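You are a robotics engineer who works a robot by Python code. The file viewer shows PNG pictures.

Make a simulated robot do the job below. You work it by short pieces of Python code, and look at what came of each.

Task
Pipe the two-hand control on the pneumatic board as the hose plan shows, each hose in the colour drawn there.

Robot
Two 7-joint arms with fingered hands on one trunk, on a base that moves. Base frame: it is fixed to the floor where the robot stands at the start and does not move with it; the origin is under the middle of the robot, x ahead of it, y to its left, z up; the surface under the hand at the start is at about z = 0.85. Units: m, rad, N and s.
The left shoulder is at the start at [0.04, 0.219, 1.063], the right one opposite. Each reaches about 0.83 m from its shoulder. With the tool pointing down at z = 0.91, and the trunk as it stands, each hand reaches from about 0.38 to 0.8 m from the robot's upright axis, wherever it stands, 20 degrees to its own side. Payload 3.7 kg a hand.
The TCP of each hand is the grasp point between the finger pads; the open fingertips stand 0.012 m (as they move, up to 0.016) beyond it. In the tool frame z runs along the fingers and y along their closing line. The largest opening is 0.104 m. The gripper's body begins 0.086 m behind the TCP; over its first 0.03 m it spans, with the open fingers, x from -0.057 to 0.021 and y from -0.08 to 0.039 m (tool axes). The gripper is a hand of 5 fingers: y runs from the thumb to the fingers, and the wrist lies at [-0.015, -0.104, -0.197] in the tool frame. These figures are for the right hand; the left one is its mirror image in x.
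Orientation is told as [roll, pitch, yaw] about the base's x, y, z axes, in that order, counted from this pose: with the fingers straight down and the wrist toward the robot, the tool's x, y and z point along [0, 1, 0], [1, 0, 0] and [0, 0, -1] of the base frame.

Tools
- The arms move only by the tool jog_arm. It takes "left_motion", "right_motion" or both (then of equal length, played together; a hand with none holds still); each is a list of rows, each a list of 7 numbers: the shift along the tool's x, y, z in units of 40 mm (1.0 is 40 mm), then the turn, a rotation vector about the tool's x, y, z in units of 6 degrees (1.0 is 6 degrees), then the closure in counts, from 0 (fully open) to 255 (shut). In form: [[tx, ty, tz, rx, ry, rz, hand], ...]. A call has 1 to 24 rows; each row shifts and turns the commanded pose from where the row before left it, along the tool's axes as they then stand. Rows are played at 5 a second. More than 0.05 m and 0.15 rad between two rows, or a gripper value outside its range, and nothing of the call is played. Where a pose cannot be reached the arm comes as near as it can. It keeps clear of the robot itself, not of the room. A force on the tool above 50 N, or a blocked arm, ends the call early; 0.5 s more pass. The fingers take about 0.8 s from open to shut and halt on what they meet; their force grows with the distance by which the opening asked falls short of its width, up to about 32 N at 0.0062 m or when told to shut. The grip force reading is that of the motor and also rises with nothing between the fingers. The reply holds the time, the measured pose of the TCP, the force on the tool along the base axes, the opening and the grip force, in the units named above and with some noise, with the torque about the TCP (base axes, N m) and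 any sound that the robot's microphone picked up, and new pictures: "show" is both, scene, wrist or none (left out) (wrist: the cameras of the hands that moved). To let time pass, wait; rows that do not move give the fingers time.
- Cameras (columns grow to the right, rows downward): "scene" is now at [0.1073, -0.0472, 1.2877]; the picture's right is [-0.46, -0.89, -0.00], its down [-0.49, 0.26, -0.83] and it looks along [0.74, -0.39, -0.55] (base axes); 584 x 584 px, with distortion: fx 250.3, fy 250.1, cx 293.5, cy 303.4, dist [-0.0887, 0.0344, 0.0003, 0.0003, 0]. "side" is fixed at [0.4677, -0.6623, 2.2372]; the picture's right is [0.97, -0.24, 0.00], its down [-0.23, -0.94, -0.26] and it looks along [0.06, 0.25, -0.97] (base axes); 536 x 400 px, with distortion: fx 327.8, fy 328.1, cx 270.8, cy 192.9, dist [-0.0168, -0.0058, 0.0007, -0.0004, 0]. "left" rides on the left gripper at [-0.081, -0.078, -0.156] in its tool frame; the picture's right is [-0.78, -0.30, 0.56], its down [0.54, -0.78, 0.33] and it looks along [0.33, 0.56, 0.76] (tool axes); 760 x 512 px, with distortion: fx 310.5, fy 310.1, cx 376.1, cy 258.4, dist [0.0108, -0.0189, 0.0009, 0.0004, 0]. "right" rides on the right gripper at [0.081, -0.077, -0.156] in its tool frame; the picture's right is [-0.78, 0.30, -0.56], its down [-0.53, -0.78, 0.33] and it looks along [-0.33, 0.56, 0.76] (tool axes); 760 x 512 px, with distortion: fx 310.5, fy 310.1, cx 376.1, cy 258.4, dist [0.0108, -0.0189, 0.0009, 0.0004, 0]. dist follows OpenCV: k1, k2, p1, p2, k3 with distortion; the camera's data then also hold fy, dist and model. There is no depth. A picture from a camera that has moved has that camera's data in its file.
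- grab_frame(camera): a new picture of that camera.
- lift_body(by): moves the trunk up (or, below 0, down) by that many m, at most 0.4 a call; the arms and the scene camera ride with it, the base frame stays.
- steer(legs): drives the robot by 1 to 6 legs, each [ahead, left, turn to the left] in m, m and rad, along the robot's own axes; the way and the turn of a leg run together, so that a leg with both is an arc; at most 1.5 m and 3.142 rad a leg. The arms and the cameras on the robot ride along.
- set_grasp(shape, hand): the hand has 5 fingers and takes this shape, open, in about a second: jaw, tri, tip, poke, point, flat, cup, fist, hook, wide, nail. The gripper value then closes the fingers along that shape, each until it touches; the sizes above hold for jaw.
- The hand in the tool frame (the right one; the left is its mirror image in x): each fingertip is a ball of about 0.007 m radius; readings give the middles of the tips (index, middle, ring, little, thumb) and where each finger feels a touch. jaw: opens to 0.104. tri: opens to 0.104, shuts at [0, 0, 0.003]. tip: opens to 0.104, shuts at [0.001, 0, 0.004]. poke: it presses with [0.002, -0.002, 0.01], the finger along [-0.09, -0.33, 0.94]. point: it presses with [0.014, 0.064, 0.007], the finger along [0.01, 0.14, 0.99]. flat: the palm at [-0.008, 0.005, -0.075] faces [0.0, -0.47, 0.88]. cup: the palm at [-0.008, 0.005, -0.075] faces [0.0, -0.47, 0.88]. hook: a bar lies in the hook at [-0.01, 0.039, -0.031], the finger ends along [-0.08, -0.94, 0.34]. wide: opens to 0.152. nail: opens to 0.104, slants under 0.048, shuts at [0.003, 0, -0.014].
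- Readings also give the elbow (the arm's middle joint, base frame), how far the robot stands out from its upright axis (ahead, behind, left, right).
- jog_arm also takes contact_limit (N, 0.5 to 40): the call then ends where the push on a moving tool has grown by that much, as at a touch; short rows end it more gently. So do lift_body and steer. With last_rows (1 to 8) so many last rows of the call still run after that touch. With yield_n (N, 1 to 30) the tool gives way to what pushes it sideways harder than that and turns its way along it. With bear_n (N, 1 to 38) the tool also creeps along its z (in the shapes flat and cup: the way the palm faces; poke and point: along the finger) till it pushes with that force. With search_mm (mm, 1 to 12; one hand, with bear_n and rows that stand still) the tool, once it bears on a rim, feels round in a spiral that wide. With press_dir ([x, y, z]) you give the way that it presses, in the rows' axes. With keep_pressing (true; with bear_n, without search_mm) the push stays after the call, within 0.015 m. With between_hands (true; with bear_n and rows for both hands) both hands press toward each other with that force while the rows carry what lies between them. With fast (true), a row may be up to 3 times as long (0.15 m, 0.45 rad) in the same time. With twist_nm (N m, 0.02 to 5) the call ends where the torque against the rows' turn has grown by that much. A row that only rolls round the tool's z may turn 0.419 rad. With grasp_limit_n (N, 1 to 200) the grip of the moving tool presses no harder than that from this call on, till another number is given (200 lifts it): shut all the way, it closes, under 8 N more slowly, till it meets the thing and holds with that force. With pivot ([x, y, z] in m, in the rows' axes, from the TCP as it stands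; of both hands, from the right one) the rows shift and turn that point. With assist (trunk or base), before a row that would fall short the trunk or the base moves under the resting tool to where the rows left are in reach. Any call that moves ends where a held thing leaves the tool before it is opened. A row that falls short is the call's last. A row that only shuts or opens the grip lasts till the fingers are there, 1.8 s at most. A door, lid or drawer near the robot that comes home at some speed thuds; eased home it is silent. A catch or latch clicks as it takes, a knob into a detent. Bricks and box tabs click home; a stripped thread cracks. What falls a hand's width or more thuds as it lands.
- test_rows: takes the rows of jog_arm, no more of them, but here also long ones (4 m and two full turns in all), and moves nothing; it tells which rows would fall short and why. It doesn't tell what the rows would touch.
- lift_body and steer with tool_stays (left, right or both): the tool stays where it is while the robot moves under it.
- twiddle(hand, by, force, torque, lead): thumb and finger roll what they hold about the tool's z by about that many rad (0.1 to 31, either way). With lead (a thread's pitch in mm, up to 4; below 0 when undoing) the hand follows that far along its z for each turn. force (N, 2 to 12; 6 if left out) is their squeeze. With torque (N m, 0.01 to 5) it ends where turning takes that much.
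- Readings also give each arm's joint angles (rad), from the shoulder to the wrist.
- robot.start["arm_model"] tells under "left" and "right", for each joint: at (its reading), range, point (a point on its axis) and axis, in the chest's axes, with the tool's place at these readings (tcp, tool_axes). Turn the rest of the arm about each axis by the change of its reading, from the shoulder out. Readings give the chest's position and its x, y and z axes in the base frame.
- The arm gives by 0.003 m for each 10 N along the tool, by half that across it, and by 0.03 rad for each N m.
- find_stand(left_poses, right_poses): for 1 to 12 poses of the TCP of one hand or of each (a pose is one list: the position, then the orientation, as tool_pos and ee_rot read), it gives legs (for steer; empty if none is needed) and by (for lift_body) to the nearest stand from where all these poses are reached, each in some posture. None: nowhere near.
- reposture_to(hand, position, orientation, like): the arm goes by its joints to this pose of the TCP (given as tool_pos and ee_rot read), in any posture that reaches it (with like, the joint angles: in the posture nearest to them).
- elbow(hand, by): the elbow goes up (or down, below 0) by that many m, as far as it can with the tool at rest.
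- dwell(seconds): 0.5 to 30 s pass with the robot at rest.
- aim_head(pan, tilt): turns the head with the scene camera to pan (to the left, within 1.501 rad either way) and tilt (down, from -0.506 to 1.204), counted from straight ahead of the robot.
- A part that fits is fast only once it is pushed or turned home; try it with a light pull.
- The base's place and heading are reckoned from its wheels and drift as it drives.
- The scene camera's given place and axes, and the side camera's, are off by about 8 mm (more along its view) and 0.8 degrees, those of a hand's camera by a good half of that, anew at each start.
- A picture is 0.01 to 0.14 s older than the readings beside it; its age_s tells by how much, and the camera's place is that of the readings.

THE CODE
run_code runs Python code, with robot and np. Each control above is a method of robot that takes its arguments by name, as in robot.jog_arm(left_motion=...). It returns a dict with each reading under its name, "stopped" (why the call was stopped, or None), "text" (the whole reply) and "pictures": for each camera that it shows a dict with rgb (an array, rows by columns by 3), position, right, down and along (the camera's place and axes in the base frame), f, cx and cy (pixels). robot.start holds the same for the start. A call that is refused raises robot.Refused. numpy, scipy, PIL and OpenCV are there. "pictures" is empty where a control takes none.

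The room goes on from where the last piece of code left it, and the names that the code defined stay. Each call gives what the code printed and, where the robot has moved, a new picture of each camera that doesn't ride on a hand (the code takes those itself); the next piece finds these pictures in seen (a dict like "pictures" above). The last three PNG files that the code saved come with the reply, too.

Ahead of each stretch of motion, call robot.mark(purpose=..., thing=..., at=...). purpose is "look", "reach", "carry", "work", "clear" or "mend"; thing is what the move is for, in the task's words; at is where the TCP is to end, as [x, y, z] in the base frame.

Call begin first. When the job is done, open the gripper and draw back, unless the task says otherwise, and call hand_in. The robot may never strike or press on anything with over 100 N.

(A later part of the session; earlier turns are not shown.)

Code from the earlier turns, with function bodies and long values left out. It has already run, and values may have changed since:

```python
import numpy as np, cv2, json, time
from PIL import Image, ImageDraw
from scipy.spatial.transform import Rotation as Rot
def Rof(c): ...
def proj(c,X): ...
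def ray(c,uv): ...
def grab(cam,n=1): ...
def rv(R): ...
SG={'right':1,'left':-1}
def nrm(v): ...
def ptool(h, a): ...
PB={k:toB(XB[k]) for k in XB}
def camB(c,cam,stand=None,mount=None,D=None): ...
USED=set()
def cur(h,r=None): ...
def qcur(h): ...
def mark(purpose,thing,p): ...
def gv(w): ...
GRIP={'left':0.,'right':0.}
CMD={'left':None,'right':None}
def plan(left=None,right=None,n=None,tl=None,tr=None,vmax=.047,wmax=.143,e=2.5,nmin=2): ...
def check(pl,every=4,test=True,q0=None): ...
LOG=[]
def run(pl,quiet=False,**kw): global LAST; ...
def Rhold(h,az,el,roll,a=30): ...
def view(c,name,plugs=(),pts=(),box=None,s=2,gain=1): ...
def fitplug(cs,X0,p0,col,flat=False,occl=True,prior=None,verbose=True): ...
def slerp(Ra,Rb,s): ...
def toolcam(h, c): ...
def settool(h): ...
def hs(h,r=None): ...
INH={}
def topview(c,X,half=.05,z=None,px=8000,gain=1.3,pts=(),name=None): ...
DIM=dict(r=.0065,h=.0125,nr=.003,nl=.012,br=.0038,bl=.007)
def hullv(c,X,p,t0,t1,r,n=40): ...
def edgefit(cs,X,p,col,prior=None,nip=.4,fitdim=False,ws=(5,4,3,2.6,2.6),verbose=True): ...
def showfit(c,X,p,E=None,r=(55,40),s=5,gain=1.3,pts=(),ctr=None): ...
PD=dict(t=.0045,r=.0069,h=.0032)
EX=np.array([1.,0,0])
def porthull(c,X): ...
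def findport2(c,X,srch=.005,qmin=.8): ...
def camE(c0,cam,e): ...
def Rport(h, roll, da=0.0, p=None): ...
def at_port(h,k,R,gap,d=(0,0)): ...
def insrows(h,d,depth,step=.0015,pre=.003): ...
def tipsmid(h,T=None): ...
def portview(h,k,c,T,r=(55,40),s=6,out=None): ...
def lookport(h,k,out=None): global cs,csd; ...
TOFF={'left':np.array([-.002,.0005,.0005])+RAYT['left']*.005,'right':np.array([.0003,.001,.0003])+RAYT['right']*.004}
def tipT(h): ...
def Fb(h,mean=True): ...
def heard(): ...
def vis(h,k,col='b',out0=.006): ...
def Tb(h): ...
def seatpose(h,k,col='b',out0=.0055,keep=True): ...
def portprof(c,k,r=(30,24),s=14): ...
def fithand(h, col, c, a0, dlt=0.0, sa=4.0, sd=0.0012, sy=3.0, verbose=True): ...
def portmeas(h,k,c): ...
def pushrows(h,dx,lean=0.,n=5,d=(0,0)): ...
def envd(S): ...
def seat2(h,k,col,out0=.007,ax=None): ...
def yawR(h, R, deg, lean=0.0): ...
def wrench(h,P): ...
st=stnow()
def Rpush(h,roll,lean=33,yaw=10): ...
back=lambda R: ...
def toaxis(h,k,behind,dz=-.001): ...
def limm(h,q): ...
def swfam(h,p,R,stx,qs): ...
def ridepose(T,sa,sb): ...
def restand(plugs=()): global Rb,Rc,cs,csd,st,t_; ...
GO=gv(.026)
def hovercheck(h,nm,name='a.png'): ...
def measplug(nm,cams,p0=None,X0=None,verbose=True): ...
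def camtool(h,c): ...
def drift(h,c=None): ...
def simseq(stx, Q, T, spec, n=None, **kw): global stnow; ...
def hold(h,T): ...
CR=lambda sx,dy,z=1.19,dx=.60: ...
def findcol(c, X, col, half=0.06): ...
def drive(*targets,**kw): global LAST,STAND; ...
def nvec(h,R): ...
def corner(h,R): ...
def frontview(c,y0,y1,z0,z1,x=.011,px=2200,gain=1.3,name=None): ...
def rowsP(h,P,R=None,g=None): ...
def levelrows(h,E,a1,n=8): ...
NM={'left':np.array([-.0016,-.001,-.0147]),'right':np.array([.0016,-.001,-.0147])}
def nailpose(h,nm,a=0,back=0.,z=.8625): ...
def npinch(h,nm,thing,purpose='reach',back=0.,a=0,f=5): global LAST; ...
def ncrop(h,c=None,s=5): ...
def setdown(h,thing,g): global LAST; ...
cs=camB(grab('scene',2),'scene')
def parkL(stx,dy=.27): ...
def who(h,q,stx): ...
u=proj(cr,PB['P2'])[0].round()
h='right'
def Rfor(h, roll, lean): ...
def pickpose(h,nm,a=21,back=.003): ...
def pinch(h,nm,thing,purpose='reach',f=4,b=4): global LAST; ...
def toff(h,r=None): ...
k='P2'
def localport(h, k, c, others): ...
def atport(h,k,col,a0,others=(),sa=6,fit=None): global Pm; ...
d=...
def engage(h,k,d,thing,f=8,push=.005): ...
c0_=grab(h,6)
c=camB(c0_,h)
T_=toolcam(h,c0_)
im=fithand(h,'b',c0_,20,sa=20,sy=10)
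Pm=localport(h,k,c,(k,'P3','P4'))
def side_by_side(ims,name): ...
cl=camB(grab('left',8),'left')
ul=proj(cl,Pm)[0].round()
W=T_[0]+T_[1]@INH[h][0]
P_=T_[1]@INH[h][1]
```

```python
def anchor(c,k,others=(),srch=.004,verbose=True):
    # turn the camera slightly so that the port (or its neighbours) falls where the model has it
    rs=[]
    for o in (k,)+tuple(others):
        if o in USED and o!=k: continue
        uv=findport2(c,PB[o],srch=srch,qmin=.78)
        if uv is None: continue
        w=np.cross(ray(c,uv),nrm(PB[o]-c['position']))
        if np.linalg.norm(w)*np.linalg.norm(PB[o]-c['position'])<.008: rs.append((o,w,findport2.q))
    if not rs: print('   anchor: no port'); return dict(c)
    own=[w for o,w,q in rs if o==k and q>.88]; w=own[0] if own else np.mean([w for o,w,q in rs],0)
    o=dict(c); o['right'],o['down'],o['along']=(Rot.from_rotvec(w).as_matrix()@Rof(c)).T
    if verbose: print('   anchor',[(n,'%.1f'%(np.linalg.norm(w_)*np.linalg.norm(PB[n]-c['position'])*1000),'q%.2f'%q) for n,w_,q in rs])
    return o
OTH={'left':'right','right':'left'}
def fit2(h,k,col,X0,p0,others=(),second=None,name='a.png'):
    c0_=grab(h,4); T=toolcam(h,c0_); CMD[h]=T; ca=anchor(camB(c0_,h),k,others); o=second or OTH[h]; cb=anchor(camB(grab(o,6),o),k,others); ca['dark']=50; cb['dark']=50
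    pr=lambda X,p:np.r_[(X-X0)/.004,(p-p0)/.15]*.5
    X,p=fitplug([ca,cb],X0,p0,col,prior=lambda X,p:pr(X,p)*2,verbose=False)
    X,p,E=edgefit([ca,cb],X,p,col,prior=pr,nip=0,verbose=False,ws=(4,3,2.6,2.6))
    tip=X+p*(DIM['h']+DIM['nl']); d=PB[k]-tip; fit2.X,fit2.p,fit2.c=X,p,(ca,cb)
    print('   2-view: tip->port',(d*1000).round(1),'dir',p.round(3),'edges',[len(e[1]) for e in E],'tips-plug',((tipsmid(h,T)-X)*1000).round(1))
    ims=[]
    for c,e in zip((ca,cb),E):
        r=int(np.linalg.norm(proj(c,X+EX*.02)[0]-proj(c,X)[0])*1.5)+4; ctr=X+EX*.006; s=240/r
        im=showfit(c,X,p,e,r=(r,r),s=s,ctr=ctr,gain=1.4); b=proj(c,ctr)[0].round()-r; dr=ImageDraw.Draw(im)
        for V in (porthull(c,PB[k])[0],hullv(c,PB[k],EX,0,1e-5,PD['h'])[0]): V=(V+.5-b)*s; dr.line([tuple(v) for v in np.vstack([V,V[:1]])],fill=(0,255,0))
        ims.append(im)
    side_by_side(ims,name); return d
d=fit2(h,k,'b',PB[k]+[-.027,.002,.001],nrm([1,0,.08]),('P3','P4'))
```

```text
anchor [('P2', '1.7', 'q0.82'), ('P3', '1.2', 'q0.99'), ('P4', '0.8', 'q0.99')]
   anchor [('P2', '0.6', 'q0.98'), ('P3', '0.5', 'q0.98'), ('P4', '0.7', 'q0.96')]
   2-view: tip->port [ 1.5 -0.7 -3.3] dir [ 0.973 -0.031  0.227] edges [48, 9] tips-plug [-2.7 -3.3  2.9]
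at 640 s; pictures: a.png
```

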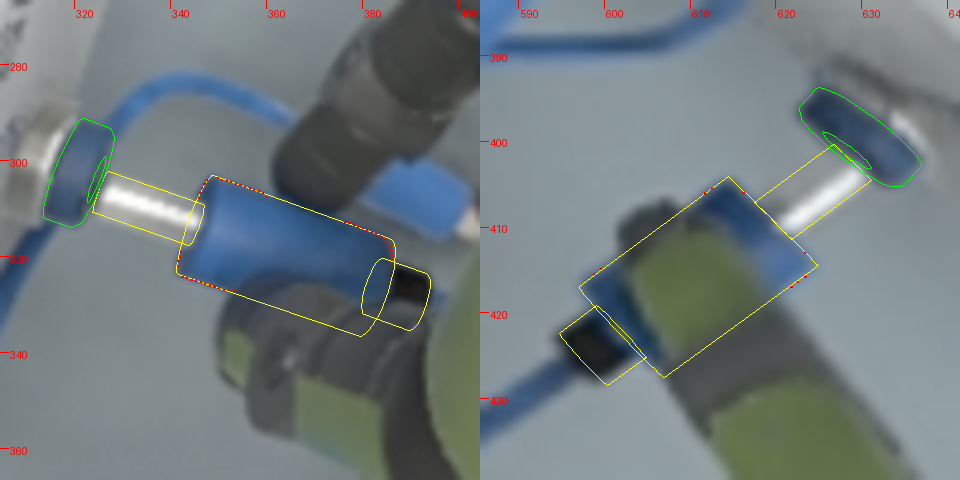

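```python
def aboutpt(h,Pt,d,w,n=2,g=None):
    # move the point Pt (riding with the tool) by d while turning the tool by rotation vector w
    p,R=CMD[h]; S=np.linspace(0,1,n+1)[1:]; Qs=[Rot.from_rotvec(np.array(w)*s).as_matrix() for s in S]
    return rowsP(h,[Pt+np.array(d)*s+Q@(p-Pt) for s,Q in zip(S,Qs)],[Q@R for Q in Qs],g)
def setINH(h): p,R=CMD[h]; INH[h]=(R.T@(fit2.X-p),R.T@fit2.p)
setINH(h); tip=fit2.X+fit2.p*.026; w=nrm(np.cross(fit2.p,EX))*np.radians(4)
run(aboutpt(h,tip,[-.0005,-.0011,-.0036],w,2),quiet=True); print(toff(h))
T_=CMD[h]; d=fit2(h,k,'b',T_[0]+T_[1]@INH[h][0],T_[1]@INH[h][1],('P3','P4')); setINH(h)
```

```text
off 2.2/2.8 sep 23.5 w 7.2 gf 2.1
   anchor [('P2', '3.1', 'q0.85'), ('P3', '2.9', 'q0.98'), ('P4', '3.1', 'q0.98')]
   anchor [('P2', '0.5', 'q0.98'), ('P3', '0.6', 'q0.98'), ('P4', '0.7', 'q0.96')]
   2-view: tip->port [ 1.9 -2.1  2.8] dir [ 0.994 -0.014  0.104] edges [45, 8] tips-plug [-4.8 -2.6  4. ]
at 641 s; pictures: scene, side, a.png
```

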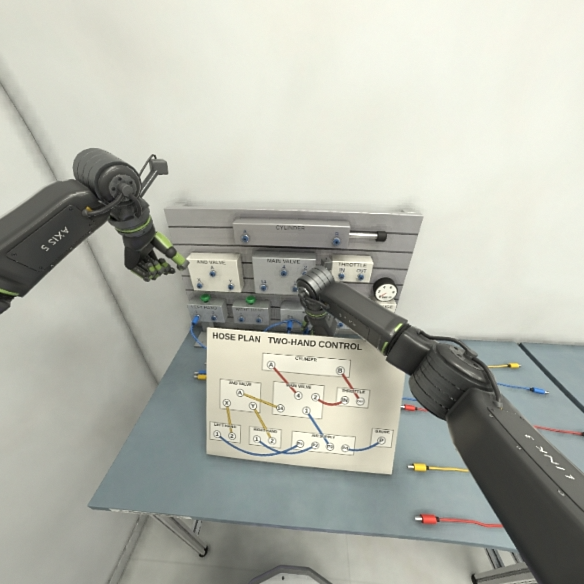

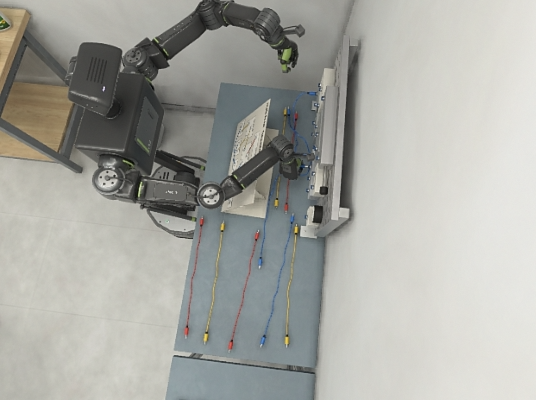

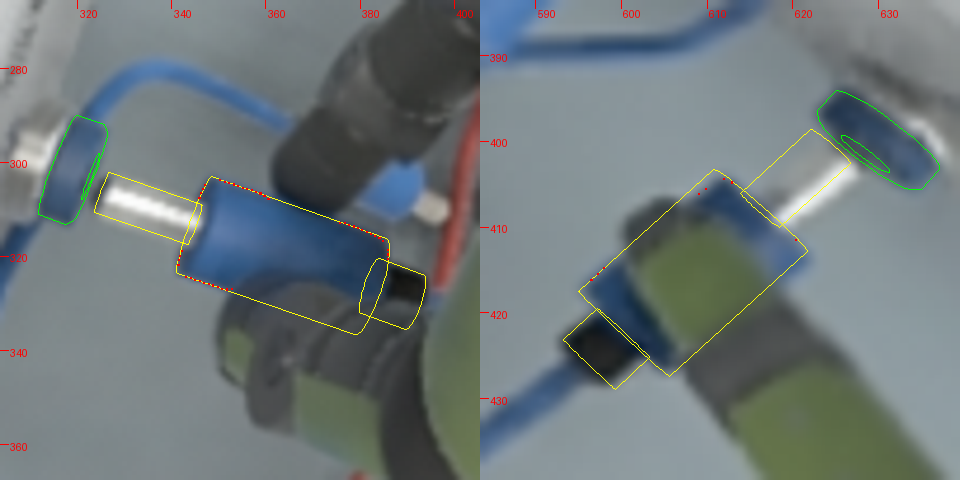

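```python
src=open('lib7.py').read(); src=src[src.index('def edgepts'):src.index('def edgefit')].replace("hf>HUE[col]","hf>HUE[col]*c.get('hue',1)"); exec(src)
def fit2(h,k,col,X0,p0,others=(),second=None,name='a.png'):
    c0_=grab(h,4); T=toolcam(h,c0_); CMD[h]=T; ca=anchor(camB(c0_,h),k,others); o=second or OTH[h]; cb=anchor(camB(grab(o,6),o),k,others); ca['dark']=50; cb['dark']=70; cb['hue']=.5; ca['hue']=.8
    pr=lambda X,p:np.r_[(X-X0)/.004,(p-p0)/.15]*.5
    X,p=fitplug([ca],X0,p0,col,prior=lambda X,p:pr(X,p)*2,verbose=False)
    X,p,E=edgefit([ca,cb],X,p,col,prior=pr,nip=0,verbose=False,ws=(5,4,4,3,2.6,2.6))
    tip=X+p*(DIM['h']+DIM['nl']); d=PB[k]-tip; fit2.X,fit2.p,fit2.c=X,p,(ca,cb)
    print('   2-view: tip->port',(d*1000).round(1),'dir',p.round(3),'edges',[len(e[1]) for e in E],'tips-plug',((tipsmid(h,T)-X)*1000).round(1))
    ims=[]
    for c,e in zip((ca,cb),E):
        r=int(np.linalg.norm(proj(c,X+EX*.02)[0]-proj(c,X)[0])*1.5)+4; ctr=X+EX*.006; s=220/r
        im=showfit(c,X,p,e,r=(r,r),s=s,ctr=ctr,gain=1.4); b=proj(c,ctr)[0].round()-r; dr=ImageDraw.Draw(im)
        for V in (porthull(c,PB[k])[0],hullv(c,PB[k],EX,0,1e-5,PD['h'])[0]): V=(V+.5-b)*s; dr.line([tuple(v) for v in np.vstack([V,V[:1]])],fill=(0,255,0))
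        ims.append(im)
    side_by_side(ims,name); return d
d=fit2(h,k,'b',PB[k]+[-.028,.002,-.003],nrm([1,-.03,.15]),('P3','P4')); setINH(h)
```

```text
anchor [('P2', '3.1', 'q0.85'), ('P3', '2.9', 'q0.98'), ('P4', '3.1', 'q0.98')]
   anchor [('P2', '0.5', 'q0.98'), ('P3', '0.6', 'q0.98'), ('P4', '0.7', 'q0.96')]
   2-view: tip->port [ 2.4 -1.5  0.1] dir [ 0.983 -0.033  0.183] edges [48, 13] tips-plug [-4.6 -2.4  3.3]
at 641 s; pictures: a.png
```

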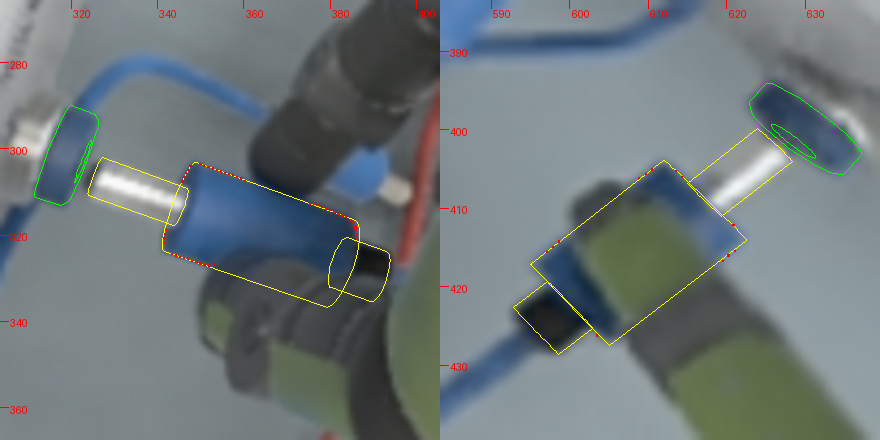

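```python
pa,Ra=CMD[h]; P=[pa+[.0003,-.0018,-.0002]]+[pa+[.0003+s,-.0018,-.0002+max(0,s-.003)*.35] for s in np.arange(1,8)*.0014]
mark('work','third blue hose into air supply P2',P[-1]); pl=rowsP(h,P); LAST=robot.jog_arm(right_motion=pl[h]['rows'].tolist(),contact_limit=2); LOG.append(LAST); print(LAST['stopped'],Fb(h),toff(h),'ahead %.3f'%(st[0]+LAST['stands out'][0]))
settool(h); T_=CMD[h]; d=fit2(h,k,'b',T_[0]+T_[1]@INH[h][0],T_[1]@INH[h][1],('P3','P4')); setINH(h)
```

```text
stopped in row 8 (right hand): the held thing left the tool; the commanded pose is now the measured one [-0.5 -0.4 -0.5] NO TOUCH ahead -0.008
   anchor [('P2', '3.0', 'q0.85'), ('P3', '2.7', 'q0.98'), ('P4', '2.6', 'q0.98')]
   anchor [('P2', '0.6', 'q0.99'), ('P3', '0.6', 'q0.98'), ('P4', '0.7', 'q0.96')]
   2-view: tip->port [-17.5   0.2  -2.2] dir [ 0.99  -0.023  0.136] edges [15, 7] tips-plug [-15.3  -7.4   1.4]
at 643 s; pictures: scene, side, a.png
```

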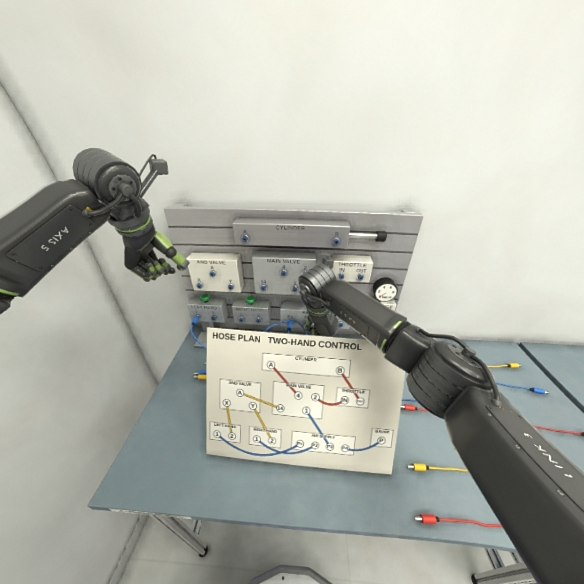

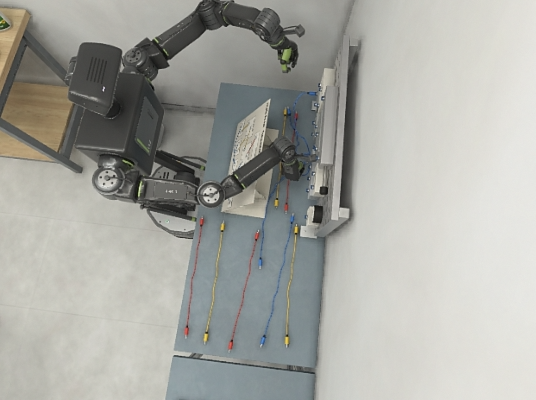

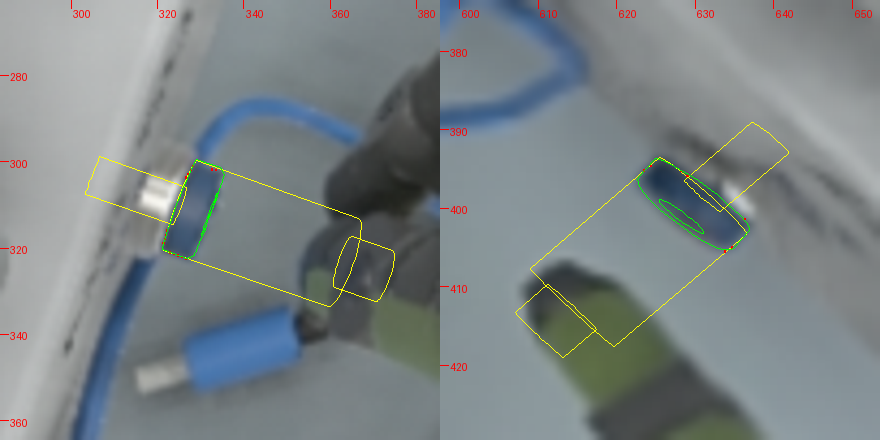

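```python
cs=camB(grab('scene',3),'scene'); csd=camB(grab('side',3),'side'); cr=camB(grab('right',2),'right')
r_=findcol(csd,[-.165,-.49],'b'); print(r_); measplug('b3b',[csd],X0=r_[0],p0=r_[1]*np.sign(-r_[1][1]))
side_by_side([topview(csd,[-.15,-.25],half=.33,z=.857,px=1000),view(cr,None,box=(200,100,560,500),s=1.65,gain=1.3)],'a.png')
```

```text
(array([-0.149, -0.468,  0.857]), array([-0.077,  0.997,  0.   ]))
b3b [-150.4 -469.   857. ] az -85.1 moved 1.3
at 643 s; pictures: a.png
```

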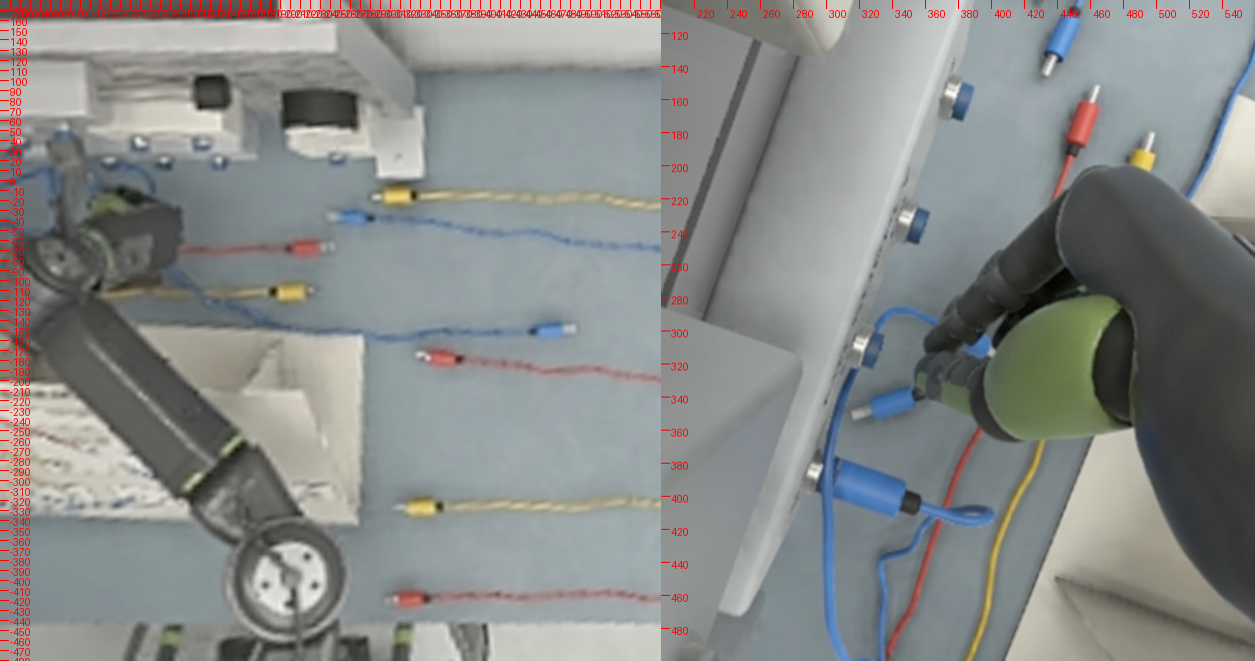

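```python
SH=.033   # pinch this far behind the plug's centre
GH=gv(.017)
def Rh(h,az,lean,roll=0): return Rhold(h,az,0,roll,lean)
def at_nail(h,Pt,R): return np.array(Pt)-R@(NM[h]+TOFF[h])
settool('left'); settool('right'); Q={h_:qcur(h_) for h_ in CMD}; T={h_:CMD[h_] for h_ in CMD}; pa,Ra=T['right']
def parkR(stx,dy=-.27): return (np.array([stx[0]+.58,stx[1]+dy,1.20]),Rhold('right',25,0,25,22))
WR=[(pa+[-.022,-.012,.045],Ra,GO),(np.array([-.085,-.20,1.13]),slerp(Ra,parkR(st)[1],.6),GO),(*parkR(st),GO)]
Q1,T1=simseq(st,Q,T,dict(right=WR))
for sy_ in (-.30,-.36):
    sx=(-.69,sy_,0,st[3]); print('== stand',sy_); T2={h_:ridepose(T1[h_],st,sx) for h_ in T1}; G,Rp=nailpose('left','b3b',back=SH); Ra=T2['left'][1]
    Q3,T3=simseq(sx,Q1,T2,dict(left=[(np.array([-.12,-.33,1.19]),slerp(Ra,Rp,.6)),(G+[.015,-.01,.16],slerp(Ra,Rp,.95)),(G,Rp)]))
    Q4,T4=simseq(sx,Q3,T3,dict(left=[(G+[.0,-.02,.1],Rp),(np.array([-.13,-.49,1.12]),Rh('left',-80,15)),(np.array([-.11,-.48,1.30]),Rh('left',-65,45,5))]))
    RP=Rh('left',0,18,34); pP=at_nail('left',PB['P2']-EX*.07,RP)
    Q5,T5=simseq(sx,Q4,T4,dict(left=[(np.array([-.085,-.36,1.25]),Rh('left',-35,40,20)),(np.array([-.075,-.22,1.12]),Rh('left',-10,25,30)),(pP,RP)]))
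    Rq=Rpush('left',34,32,8); Q6,T6=simseq(sx,Q5,T5,dict(left=[(at_nail('left',PB['P2']-EX*.043,Rq),Rq),(at_nail('left',PB['P2']-EX*.015,Rq),Rq)]))
```

```text
rows 11
right card 0.033 gus 0.099 board -0.002 table 0.127 wall 0.105 other 0.218 chest 0.102 -err -0.000 lim 0.162
    {'r': ([1.61, 0.79, -1.06, 1.44, -1.93, 1.84, -1.27], 66)}
== stand -0.3
rows 20
left card 0.040 gus 0.090 board 0.087 table -0.014 wall 0.194 other 0.050 chest 0.066 -err -0.000 lim 0.171
    {'l': ([1.27, -0.23, -1.84, 0.97, -2.4, 1.18, -1.54], 92)}
rows 13
left card 0.043 gus 0.097 board 0.131 table -0.004 wall 0.191 other 0.002 chest 0.067 -err -0.000 lim 0.143
    {'l': ([1.82, -0.1, -1.21, 1.13, -2.18, 1.38, -1.18], 81)}
rows 16
left card 0.019 gus 0.080 board 0.025 table 0.104 wall 0.132 other 0.082 chest 0.083 -err -0.000 lim 0.233
    {'l': ([1.26, 0.61, -1.21, 1.29, -2.07, 1.51, -0.77], 73)}
rows 5
left card 0.009 gus 0.080 board 0.001 table 0.104 wall 0.108 other 0.318 chest 0.151 -err -0.000 lim 0.499
    {'l': ([1.29, 0.47, -1.23, 1.08, -2.22, 1.43, -0.56], 72)}
== stand -0.36
rows 19
left card 0.035 gus 0.087 board 0.087 table -0.014 wall 0.194 other 0.094 chest 0.090 -err -0.000 lim 0.205
    {'l': ([1.27, -0.02, -1.81, 1.22, -2.46, 1.22, -1.51], 91)}
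rows 13
left card 0.039 gus 0.094 board 0.131 table -0.004 wall 0.191 other 0.058 chest 0.091 -err -0.000 lim 0.352
    {'l': ([1.78, 0.08, -1.17, 1.33, -2.17, 1.43, -1.2], 77)}
rows 16
left card 0.019 gus 0.080 board 0.025 table 0.104 wall 0.132 other 0.136 chest 0.106 -err -0.000 lim 0.227
    {'l': ([1.24, 0.71, -1.16, 1.26, -2.05, 1.48, -0.9], 73)}
rows 5
left card 0.009 gus 0.080 board 0.001 table 0.104 wall 0.108 other 0.318 chest 0.162 -err -0.000 lim 0.528
    {'l': ([1.26, 0.57, -1.18, 1.07, -2.21, 1.4, -0.68], 72)}
at 643 s; pictures: none, as the robot has not moved
```

```python
mark('clear','third blue hose',parkR(st)[0]); run(plan(right=WR,n=12),quiet=True,grasp_limit_n=5)
h='left'; G,Rp=nailpose(h,'b3b',back=SH); mark('mend','third blue hose',G); drive((-.692,-.37,0)); restand(); measplug('b3b',[cs])
settool('left'); settool('right'); G,Rp=nailpose(h,'b3b',back=SH); Ra=CMD[h][1]
pl=plan(left=[(np.array([-.12,-.35,1.18]),slerp(Ra,Rp,.6),GH),(G+[.012,-.008,.15],slerp(Ra,Rp,.95),GH),(G+[0,0,.022],Rp,GH)]); Q2=check(pl,0,test=False)
run(pl,quiet=True)
def hosecheck(h,nm,name='a.png',back=None):
    back=back or SH; c0_=grab(h,3); c=camB(c0_,h); CMD[h]=toolcam(h,c0_); X,p=measplug(nm,[c]); G,R=nailpose(h,nm,back=back)
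    print('  to go',((G-CMD[h][0])*1000).round(1),'turn %.1f'%np.degrees(np.linalg.norm(rv(R@CMD[h][1].T))))
    fg=G+(np.array(LAST[h+'_fingertips'])[[0,4]]+TOFF[h]*.7)@R.T
    side_by_side([showfit(c,X,p,r=(70,45),s=4,ctr=X-p*.015,gain=1.5),topview(c,X-p*.015,.05,z=.856,px=3600,pts=fg,gain=1.5)],name)
hosecheck(h,'b3b')
```

```text
stand [-0.685 -0.362  0.007  1.236] None []
  stand fit n 30 shift [-1.6  1.2  0.3] rms 0.25
  st [-0.686 -0.361  0.008  1.236]
b3b [-151.6 -469.5  857. ] az -85.8 moved 1.3
rows 18
left card 0.040 gus 0.102 board 0.087 table 0.008 wall 0.194 other 0.091 chest 0.094 -err -0.000 lim 0.205
b3b [-150.4 -470.2  856.9] az -86.9 moved 1.4
  to go [  3.8  -2.8 -27.9] turn 1.1
at 654 s; pictures: scene, side, a.png
```

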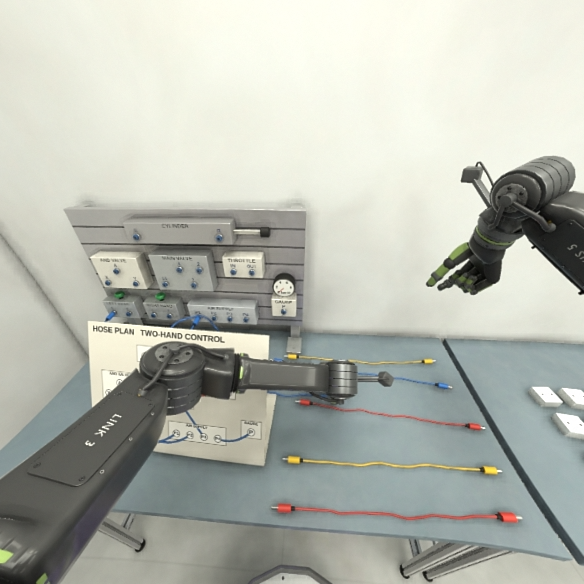

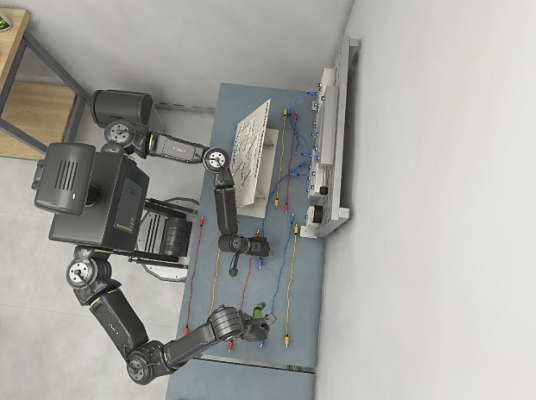

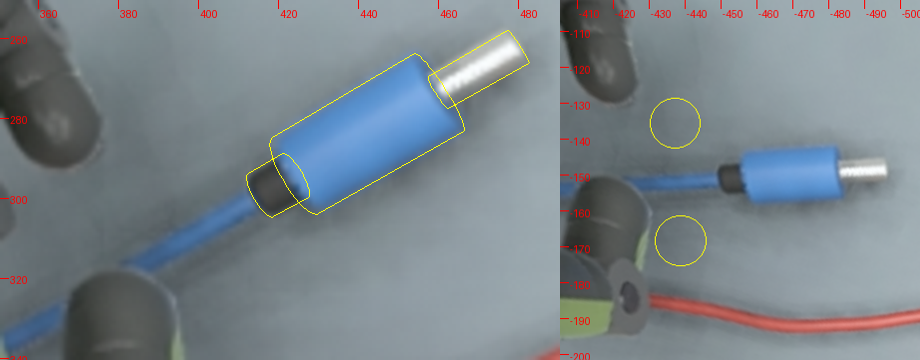

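```python
def npinch(h,nm,thing,purpose='reach',back=0.,a=0,f=6):
    global LAST
    G,R=nailpose(h,nm,a=a,back=back); mark(purpose,thing,G+[0,0,-.003]); g=GRIP[h]
    pl=plan(**{h:[(G+[0,0,.003],R,g),(G+[0,0,-.009],R,g)]},n=7,e=.5,**{'t'+h[0]:[.43,1]})
    LAST=robot.jog_arm(**{h+'_motion':pl[h]['rows'].tolist()},contact_limit=3); LOG.append(LAST)
    tz=lambda:((cur(h)[0]+np.array(LAST[h+'_fingertips'])[[0,4]]@R.T)[:,2]*1000).round(1)
    print('  down:',tz(),Fb(h),'stopped' if LAST['stopped'] else 'NO STOP')
    if tz().min()>863: CMD[h]=None; raise RuntimeError('stopped high')
    LAST=robot.jog_arm(**{h+'_motion':[[0,0,0,0,0,0,g]]*2+[[0,0,0,0,0,0,255]]},grasp_limit_n=f,bear_n=3,press_dir=(R.T@[0,0,-1]).tolist()); GRIP[h]=255; LOG.append(LAST)
    c_=settool(h); print('  shut:',tz(),Fb(h),toff(h)); return c_
def ncrop(h,c=None,s=4): c=c or grab(h,2); return view(c,None,box=(335,235,495,345) if h=='left' else (260,235,420,345),s=s,gain=1.5)
c1=npinch(h,'b3b','third blue hose','mend',back=SH,f=8)
mark('carry','third blue hose',CMD[h][0]+[0,0,.06]); pa,Ra=CMD[h]; run(rowsP(h,[pa+[0,0,z] for z in (.006,.014,.026,.04,.052,.06)]),quiet=True); print(toff(h),hs(h).replace('None, ',''))
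c2=grab(h,3); cs=camB(grab('scene',3),'scene'); cr=camB(grab('right',3),'right'); Pn=tipsmid(h); u=proj(cr,Pn)[0].round()
side_by_side([ncrop(h,c1),ncrop(h,c2)],'a.png'); us=proj(cs,Pn)[0].round(); print(u,us)
side_by_side([view(cs,None,box=(us[0]-30,us[1]-25,us[0]+45,us[1]+25),s=8,gain=1.3),view(cr,None,box=(u[0]-50,u[1]-40,u[0]+50,u[1]+40),s=5,gain=1.3)],'b.png')
```

```text
down: [857.4 858.3] [0.5 0.2 0.4] stopped
  shut: [856.6 857.6] [0.6 0.2 1.8] off 7.7/8.6 sep 14.9 w 0.0 gf 0.7
NO TOUCH w 0.0 gf 7.8 idx [ -3.5   3.3 -13.5] th [ -3.2  -7.7 -15. ] touch None
[284. 418.] [335. 382.]
at 660 s; pictures: scene, side, a.png, b.png
```

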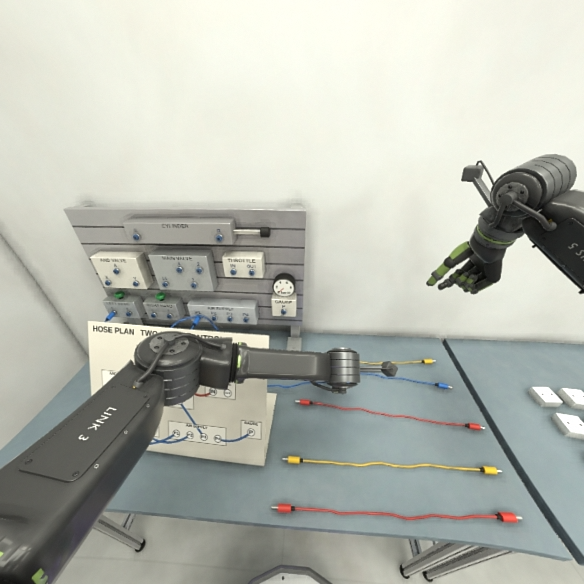

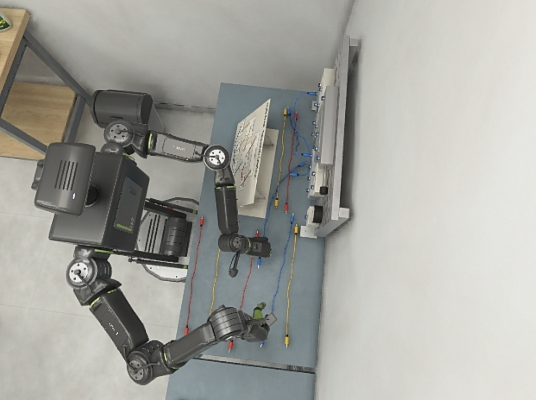

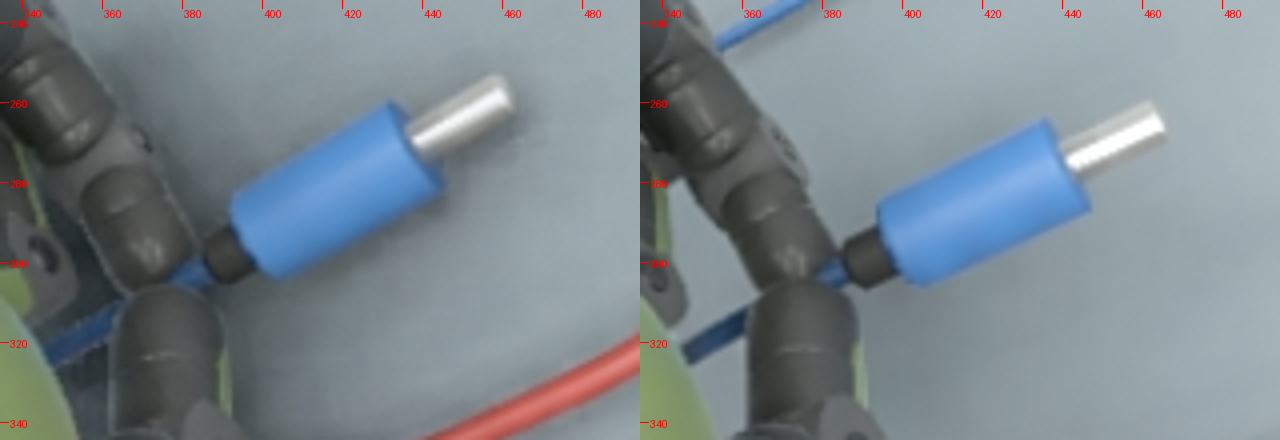

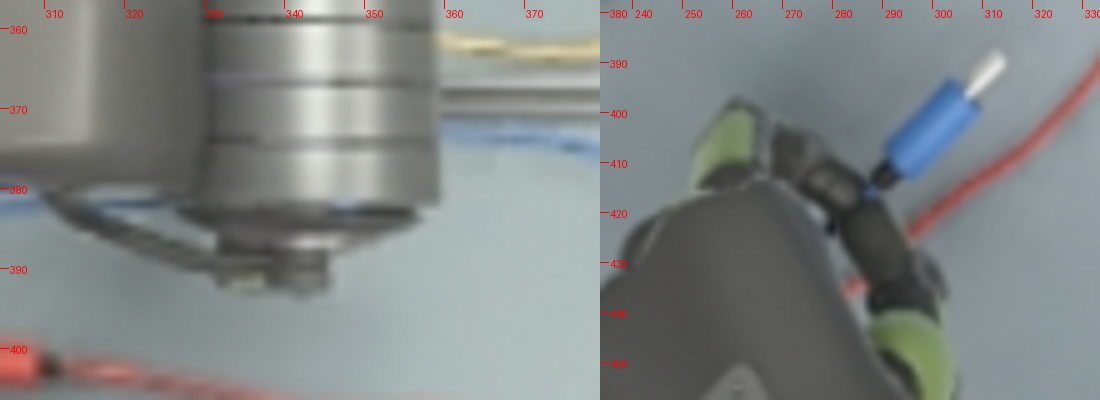

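```python
def fitfree(h,col,X0,p0,cams2,name=None):
    c0_=grab(h,3); T=toolcam(h,c0_); ca=camB(c0_,h); ca['dark']=50; cs_=[ca]+list(cams2)
    for c in cams2: c['dark']=60; c['hue']=.6
    pr=lambda X,p:np.r_[(X-X0)/.01,(p-p0)/.3]*.5
    X,p=fitplug([ca],X0,p0,col,prior=lambda X,p:pr(X,p)*2,verbose=False)
    if cams2: X,p=fitplug(cs_,X,p,col,prior=lambda X,p:pr(X,p)*2,verbose=False)
    X,p,E=edgefit(cs_,X,p,col,prior=pr,nip=0,verbose=False,ws=(4,3,2.6,2.6)); Xt,pt=T[1].T@(X-T[0]),T[1].T@p; INH[h]=(Xt,pt); m=np.array(LAST[h+'_fingertips'])[[0,4]].mean(0)+TOFF[h]
    print('  plug in tool',(Xt*1000).round(1),'a %.1f yaw %.1f'%(np.degrees(np.arctan2(pt[2],pt[0]*SG[h])),np.degrees(np.arcsin(pt[1]))),'boot end - pads',((Xt-pt*.021-m)*1000).round(1),[len(e[1]) for e in E])
    if name: side_by_side([showfit(c,X,p,e,r=(int(r),int(r*.7)),s=300/r,gain=1.4) for c,e in zip(cs_,E) for r in [np.linalg.norm(proj(c,X+p*.02)[0]-proj(c,X)[0])*2+6]],name)
    return X,p
T_=CMD[h]; X0=tipsmid(h)+T_[1]@ptool(h,12)*.031; X,p=fitfree(h,'b',X0,T_[1]@ptool(h,12),[cr],'a.png'); fitfree(h,'b',X0,T_[1]@ptool(h,12),[]); print(X)
```

```text
plug in tool [-33.2  -3.   -8.1] a 11.3 yaw -1.3 boot end - pads [-9.3 -2.9 -2.5] [106, 34]
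  plug in tool [-32.4  -1.9  -5.9] a 8.5 yaw -2.6 boot end - pads [-8.4 -1.2  0.7] [108]
[-0.152 -0.471  0.912]
at 660 s; pictures: a.png
```

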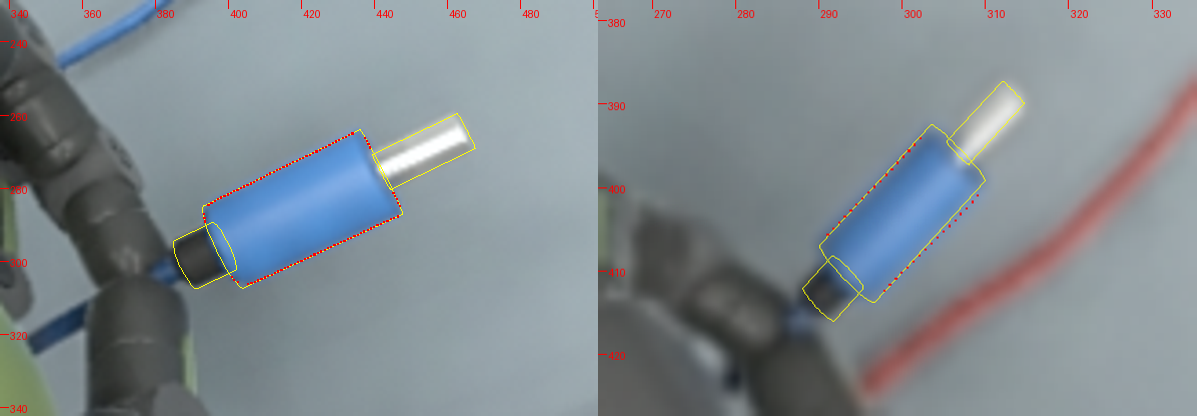

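```python
settool(h); pa,Ra=CMD[h]; R1_=Rh('left',-80,15)
pl=plan(left=[(pa+[.008,-.02,.09],slerp(Ra,R1_,.4)),(np.array([-.125,-.50,1.14]),R1_)],n=9); check(pl,0,test=False)
mark('carry','third blue hose',pl[h]['P'][-1]); run(pl,quiet=True); print(toff(h),hs(h).replace('None, ',''))
T_=CMD[h]; X,p=fitfree(h,'b',T_[0]+T_[1]@INH[h][0],T_[1]@INH[h][1],[],'b.png')
cs=camB(grab('scene',2),'scene'); side_by_side([ncrop(h),view(cs,None,box=(200,240,400,420),s=2.5,gain=1.2)],'a.png')
```

```text
rows 9
left card 0.051 gus 0.130 board 0.135 table 0.050 wall 0.199 other 0.048 chest 0.091 -err -0.000 lim 0.326
NO TOUCH w 0.0 gf 7.8 idx [ -5.4   3.6 -14.6] th [ -3.2  -7.7 -15. ] touch None
  plug in tool [-33.6  -4.7  -9.4] a 13.4 yaw -1.1 boot end - pads [-9.  -4.7 -4. ] [109]
at 663 s; pictures: scene, side, b.png, a.png
```

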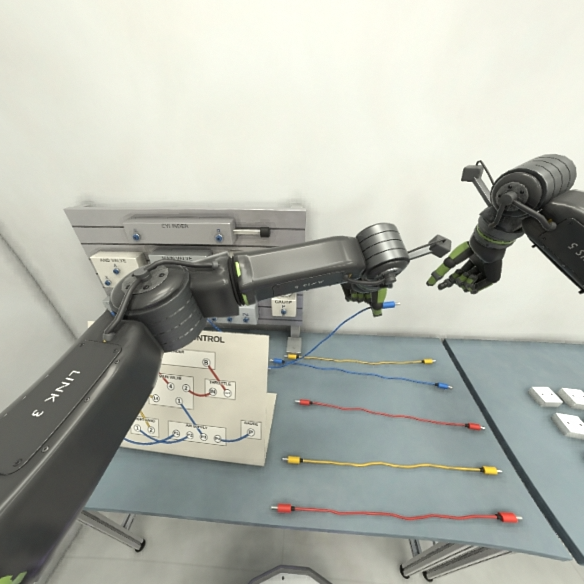

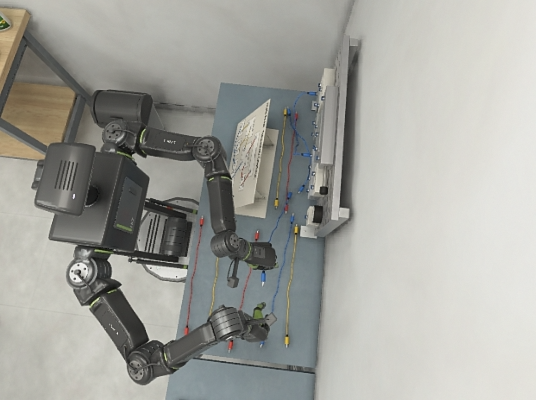

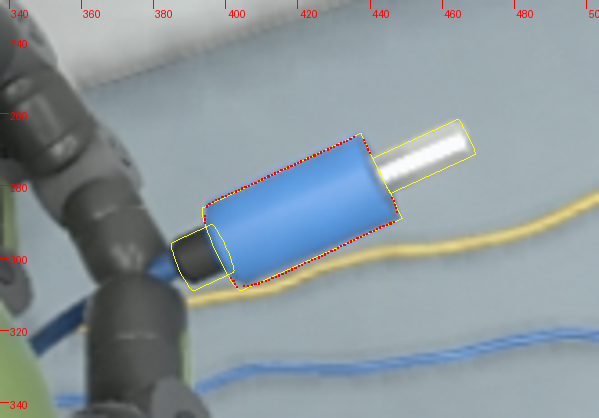

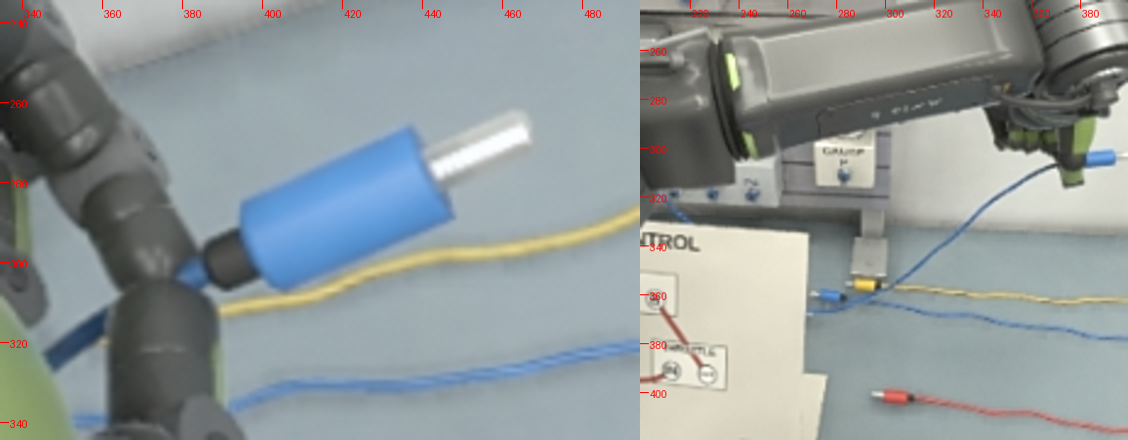

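```python
settool('right'); settool(h); k='P2'
RP=Rh('left',0,14,24); pP=at_nail(h,PB[k]-EX*(.056+.016),RP)
pl1=plan(left=[(np.array([-.115,-.505,1.25]),Rh('left',-72,33,3)),(np.array([-.105,-.505,1.35]),Rh('left',-60,50,8))],n=9); Q1=check(pl1,0,test=False); print(Q1[h].round(2))
T1={'left':(pl1[h]['P'][-1],pl1[h]['R'][-1]),'right':CMD['right']}
W2=[(np.array([-.10,-.47,1.29]),Rh('left',-48,46,12)),(np.array([-.085,-.35,1.22]),Rh('left',-28,36,19)),(np.array([-.078,-.21,1.11]),Rh('left',-8,22,23)),(pP,RP)]
Q2,T2=simseq(st,Q1,T1,dict(left=W2))
```

```text
rows 9
left card 0.171 gus 0.262 board 0.138 table 0.285 wall 0.189 other 0.036 chest 0.088 -err -0.000 lim 0.339
[ 1.92 -0.02 -1.21  1.16 -2.09  1.4  -1.08]
rows 16
left card 0.028 gus 0.090 board 0.015 table 0.105 wall 0.122 other 0.097 chest 0.089 -err -0.000 lim 0.236
    {'l': ([1.38, 0.66, -1.41, 1.24, -2.04, 1.53, -0.88], 83)}
at 663 s; pictures: none, as the robot has not moved
```

```python
cr=camB(grab('right',1),'right'); print(proj(cr,PB[k]).round(),np.linalg.norm(cr['position']-PB[k]).round(2),nrm(PB[k]-cr['position']).round(2))
def camat(h,T):
    ct=camtool(h,grab(h,1)); o=dict(ct); o['position']=T[0]+T[1]@ct['position']; o['right'],o['down'],o['along']=(T[1]@Rof(ct)).T; return o
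for dy in (-.27,-.15,-.08):
    for az in (25,45):
        T_=(np.array([st[0]+.58,st[1]+dy,1.17]),Rhold('right',az,0,25,22)); c_=camat('right',T_); print(dy,az,proj(c_,PB[k]).round(),np.linalg.norm(c_['position']-PB[k]).round(2))
```

```text
[[ -4. 534.]] 0.7 [ 0.13  0.79 -0.6 ]
-0.27 25 [[ 10. 524.]] 0.68
-0.27 45 [[-70. 397.]] 0.67
-0.15 25 [[  9. 508.]] 0.58
-0.15 45 [[-31. 374.]] 0.58
-0.08 25 [[ 48. 469.]] 0.53
-0.08 45 [[ 22. 351.]] 0.53
at 663 s; pictures: none, as the robot has not moved
```

```python
RP=Rh('left',0,19,26); pP=at_nail(h,PB[k]-EX*(.056+.016),RP)+[0,0,-.003]
W2[-1]=(pP,RP); RV=(np.array([-.11,-.37,1.17]),Rhold('right',30,0,25,22)); print(proj(camat('right',RV),PB[k]).round())
Q2,T2=simseq(st,Q1,T1,dict(left=W2,right=[T1['right'],RV],tr=[.3,1]))
mark('carry','third blue hose to air supply P2',pP); run(pl1,quiet=True); c1=ncrop(h); cs=camB(grab('scene',1),'scene'); v1=view(cs,None,box=(230,140,430,420),s=1.6,gain=1.2)
pl=plan(left=W2,right=[CMD['right'],RV],tr=[.3,1],n=20); run(pl,quiet=True); print(toff(h))
side_by_side([c1,v1,ncrop(h)],'b.png')
T_=CMD[h]; X,p=fitfree(h,'b',T_[0]+T_[1]@INH[h][0],T_[1]@INH[h][1],[]); d=fit2(h,k,'b',X,p,('P3','P4')); setINH(h); print('ahead %.3f'%(st[0]+LAST['stands out'][0]),fit2.c[0]['position'].round(3))
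```

```text
[[ 88. 397.]]
rows 16
left card 0.015 gus 0.084 board 0.030 table 0.102 wall 0.137 other 0.098 chest 0.089 -err -0.000 lim 0.232
right card 0.113 gus 0.237 board 0.114 table 0.303 wall 0.186 other 0.098 chest 0.126 -err -0.000 lim 0.185
    {'l': ([1.35, 0.7, -1.39, 1.32, -2.07, 1.47, -0.78], 83), 'r': ([1.65, 0.24, -1.23, 1.34, -1.96, 1.8, -0.89], 76)}
NO TOUCH
  plug in tool [-32.7  -0.4  -6. ] a 6.3 yaw -0.3 boot end - pads [-7.8 -0.5  2.2] [108]
   anchor [('P3', '0.5', 'q0.98'), ('P4', '0.6', 'q0.98')]
   anchor [('P4', '2.0', 'q0.99')]
   2-view: tip->port [ 14.   -5.8 -10. ] dir [0.979 0.093 0.184] edges [107, 47] tips-plug [-29.1  -1.5  -4.9]
ahead -0.052 [-0.041 -0.073  1.158]
at 672 s; pictures: scene, side, b.png, a.png
```

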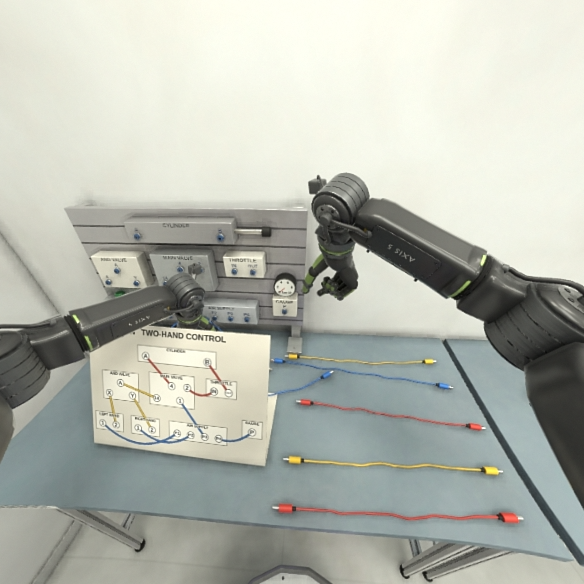

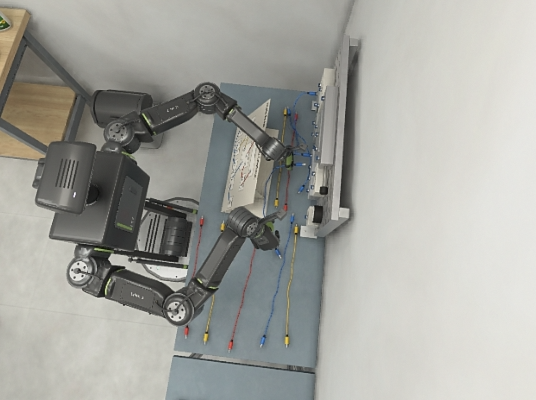

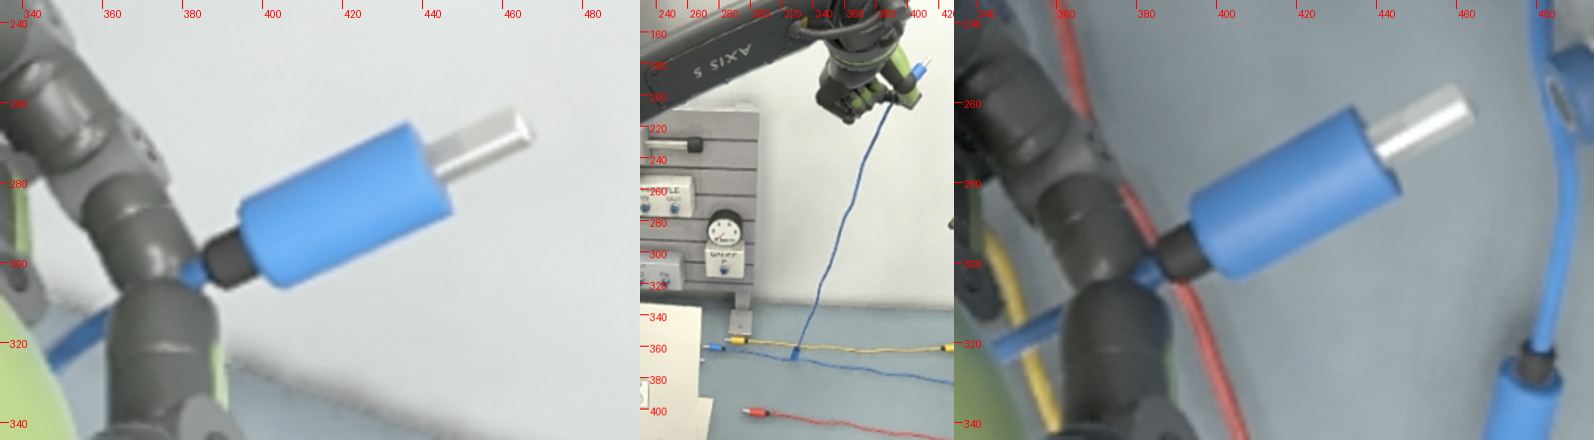

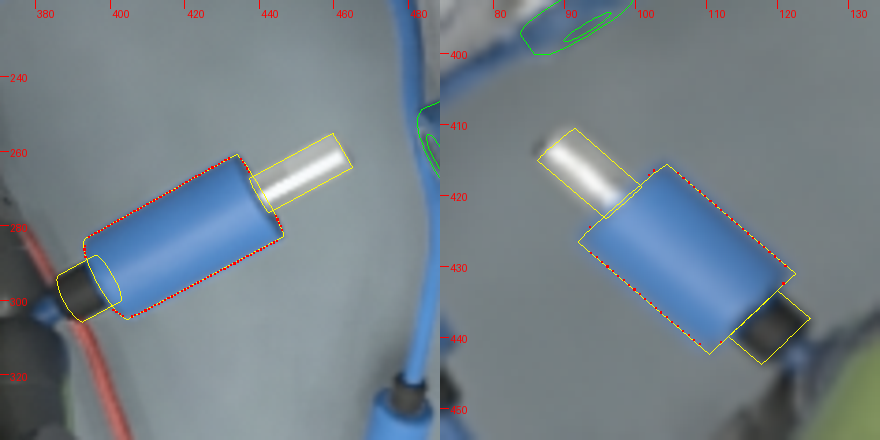

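```python
ca,cb=fit2.c; u=proj(ca,PB[k])[0].round(); v=proj(cb,PB[k])[0].round()
side_by_side([view(ca,None,box=(u[0]-90,u[1]-110,u[0]+60,u[1]+130),s=2.6,gain=1.4,pts=[PB[k],PB['P3']]),view(cb,None,box=(max(0,v[0]-90),v[1]-70,v[0]+70,v[1]+90),s=3.9,gain=1.4,pts=[PB[k],PB['P3']]),frontview(camB(grab('scene',4),'scene'),-.2,.02,.92,1.06,x=.002,px=3000)],'a.png')
```

```text
at 672 s; pictures: a.png
```

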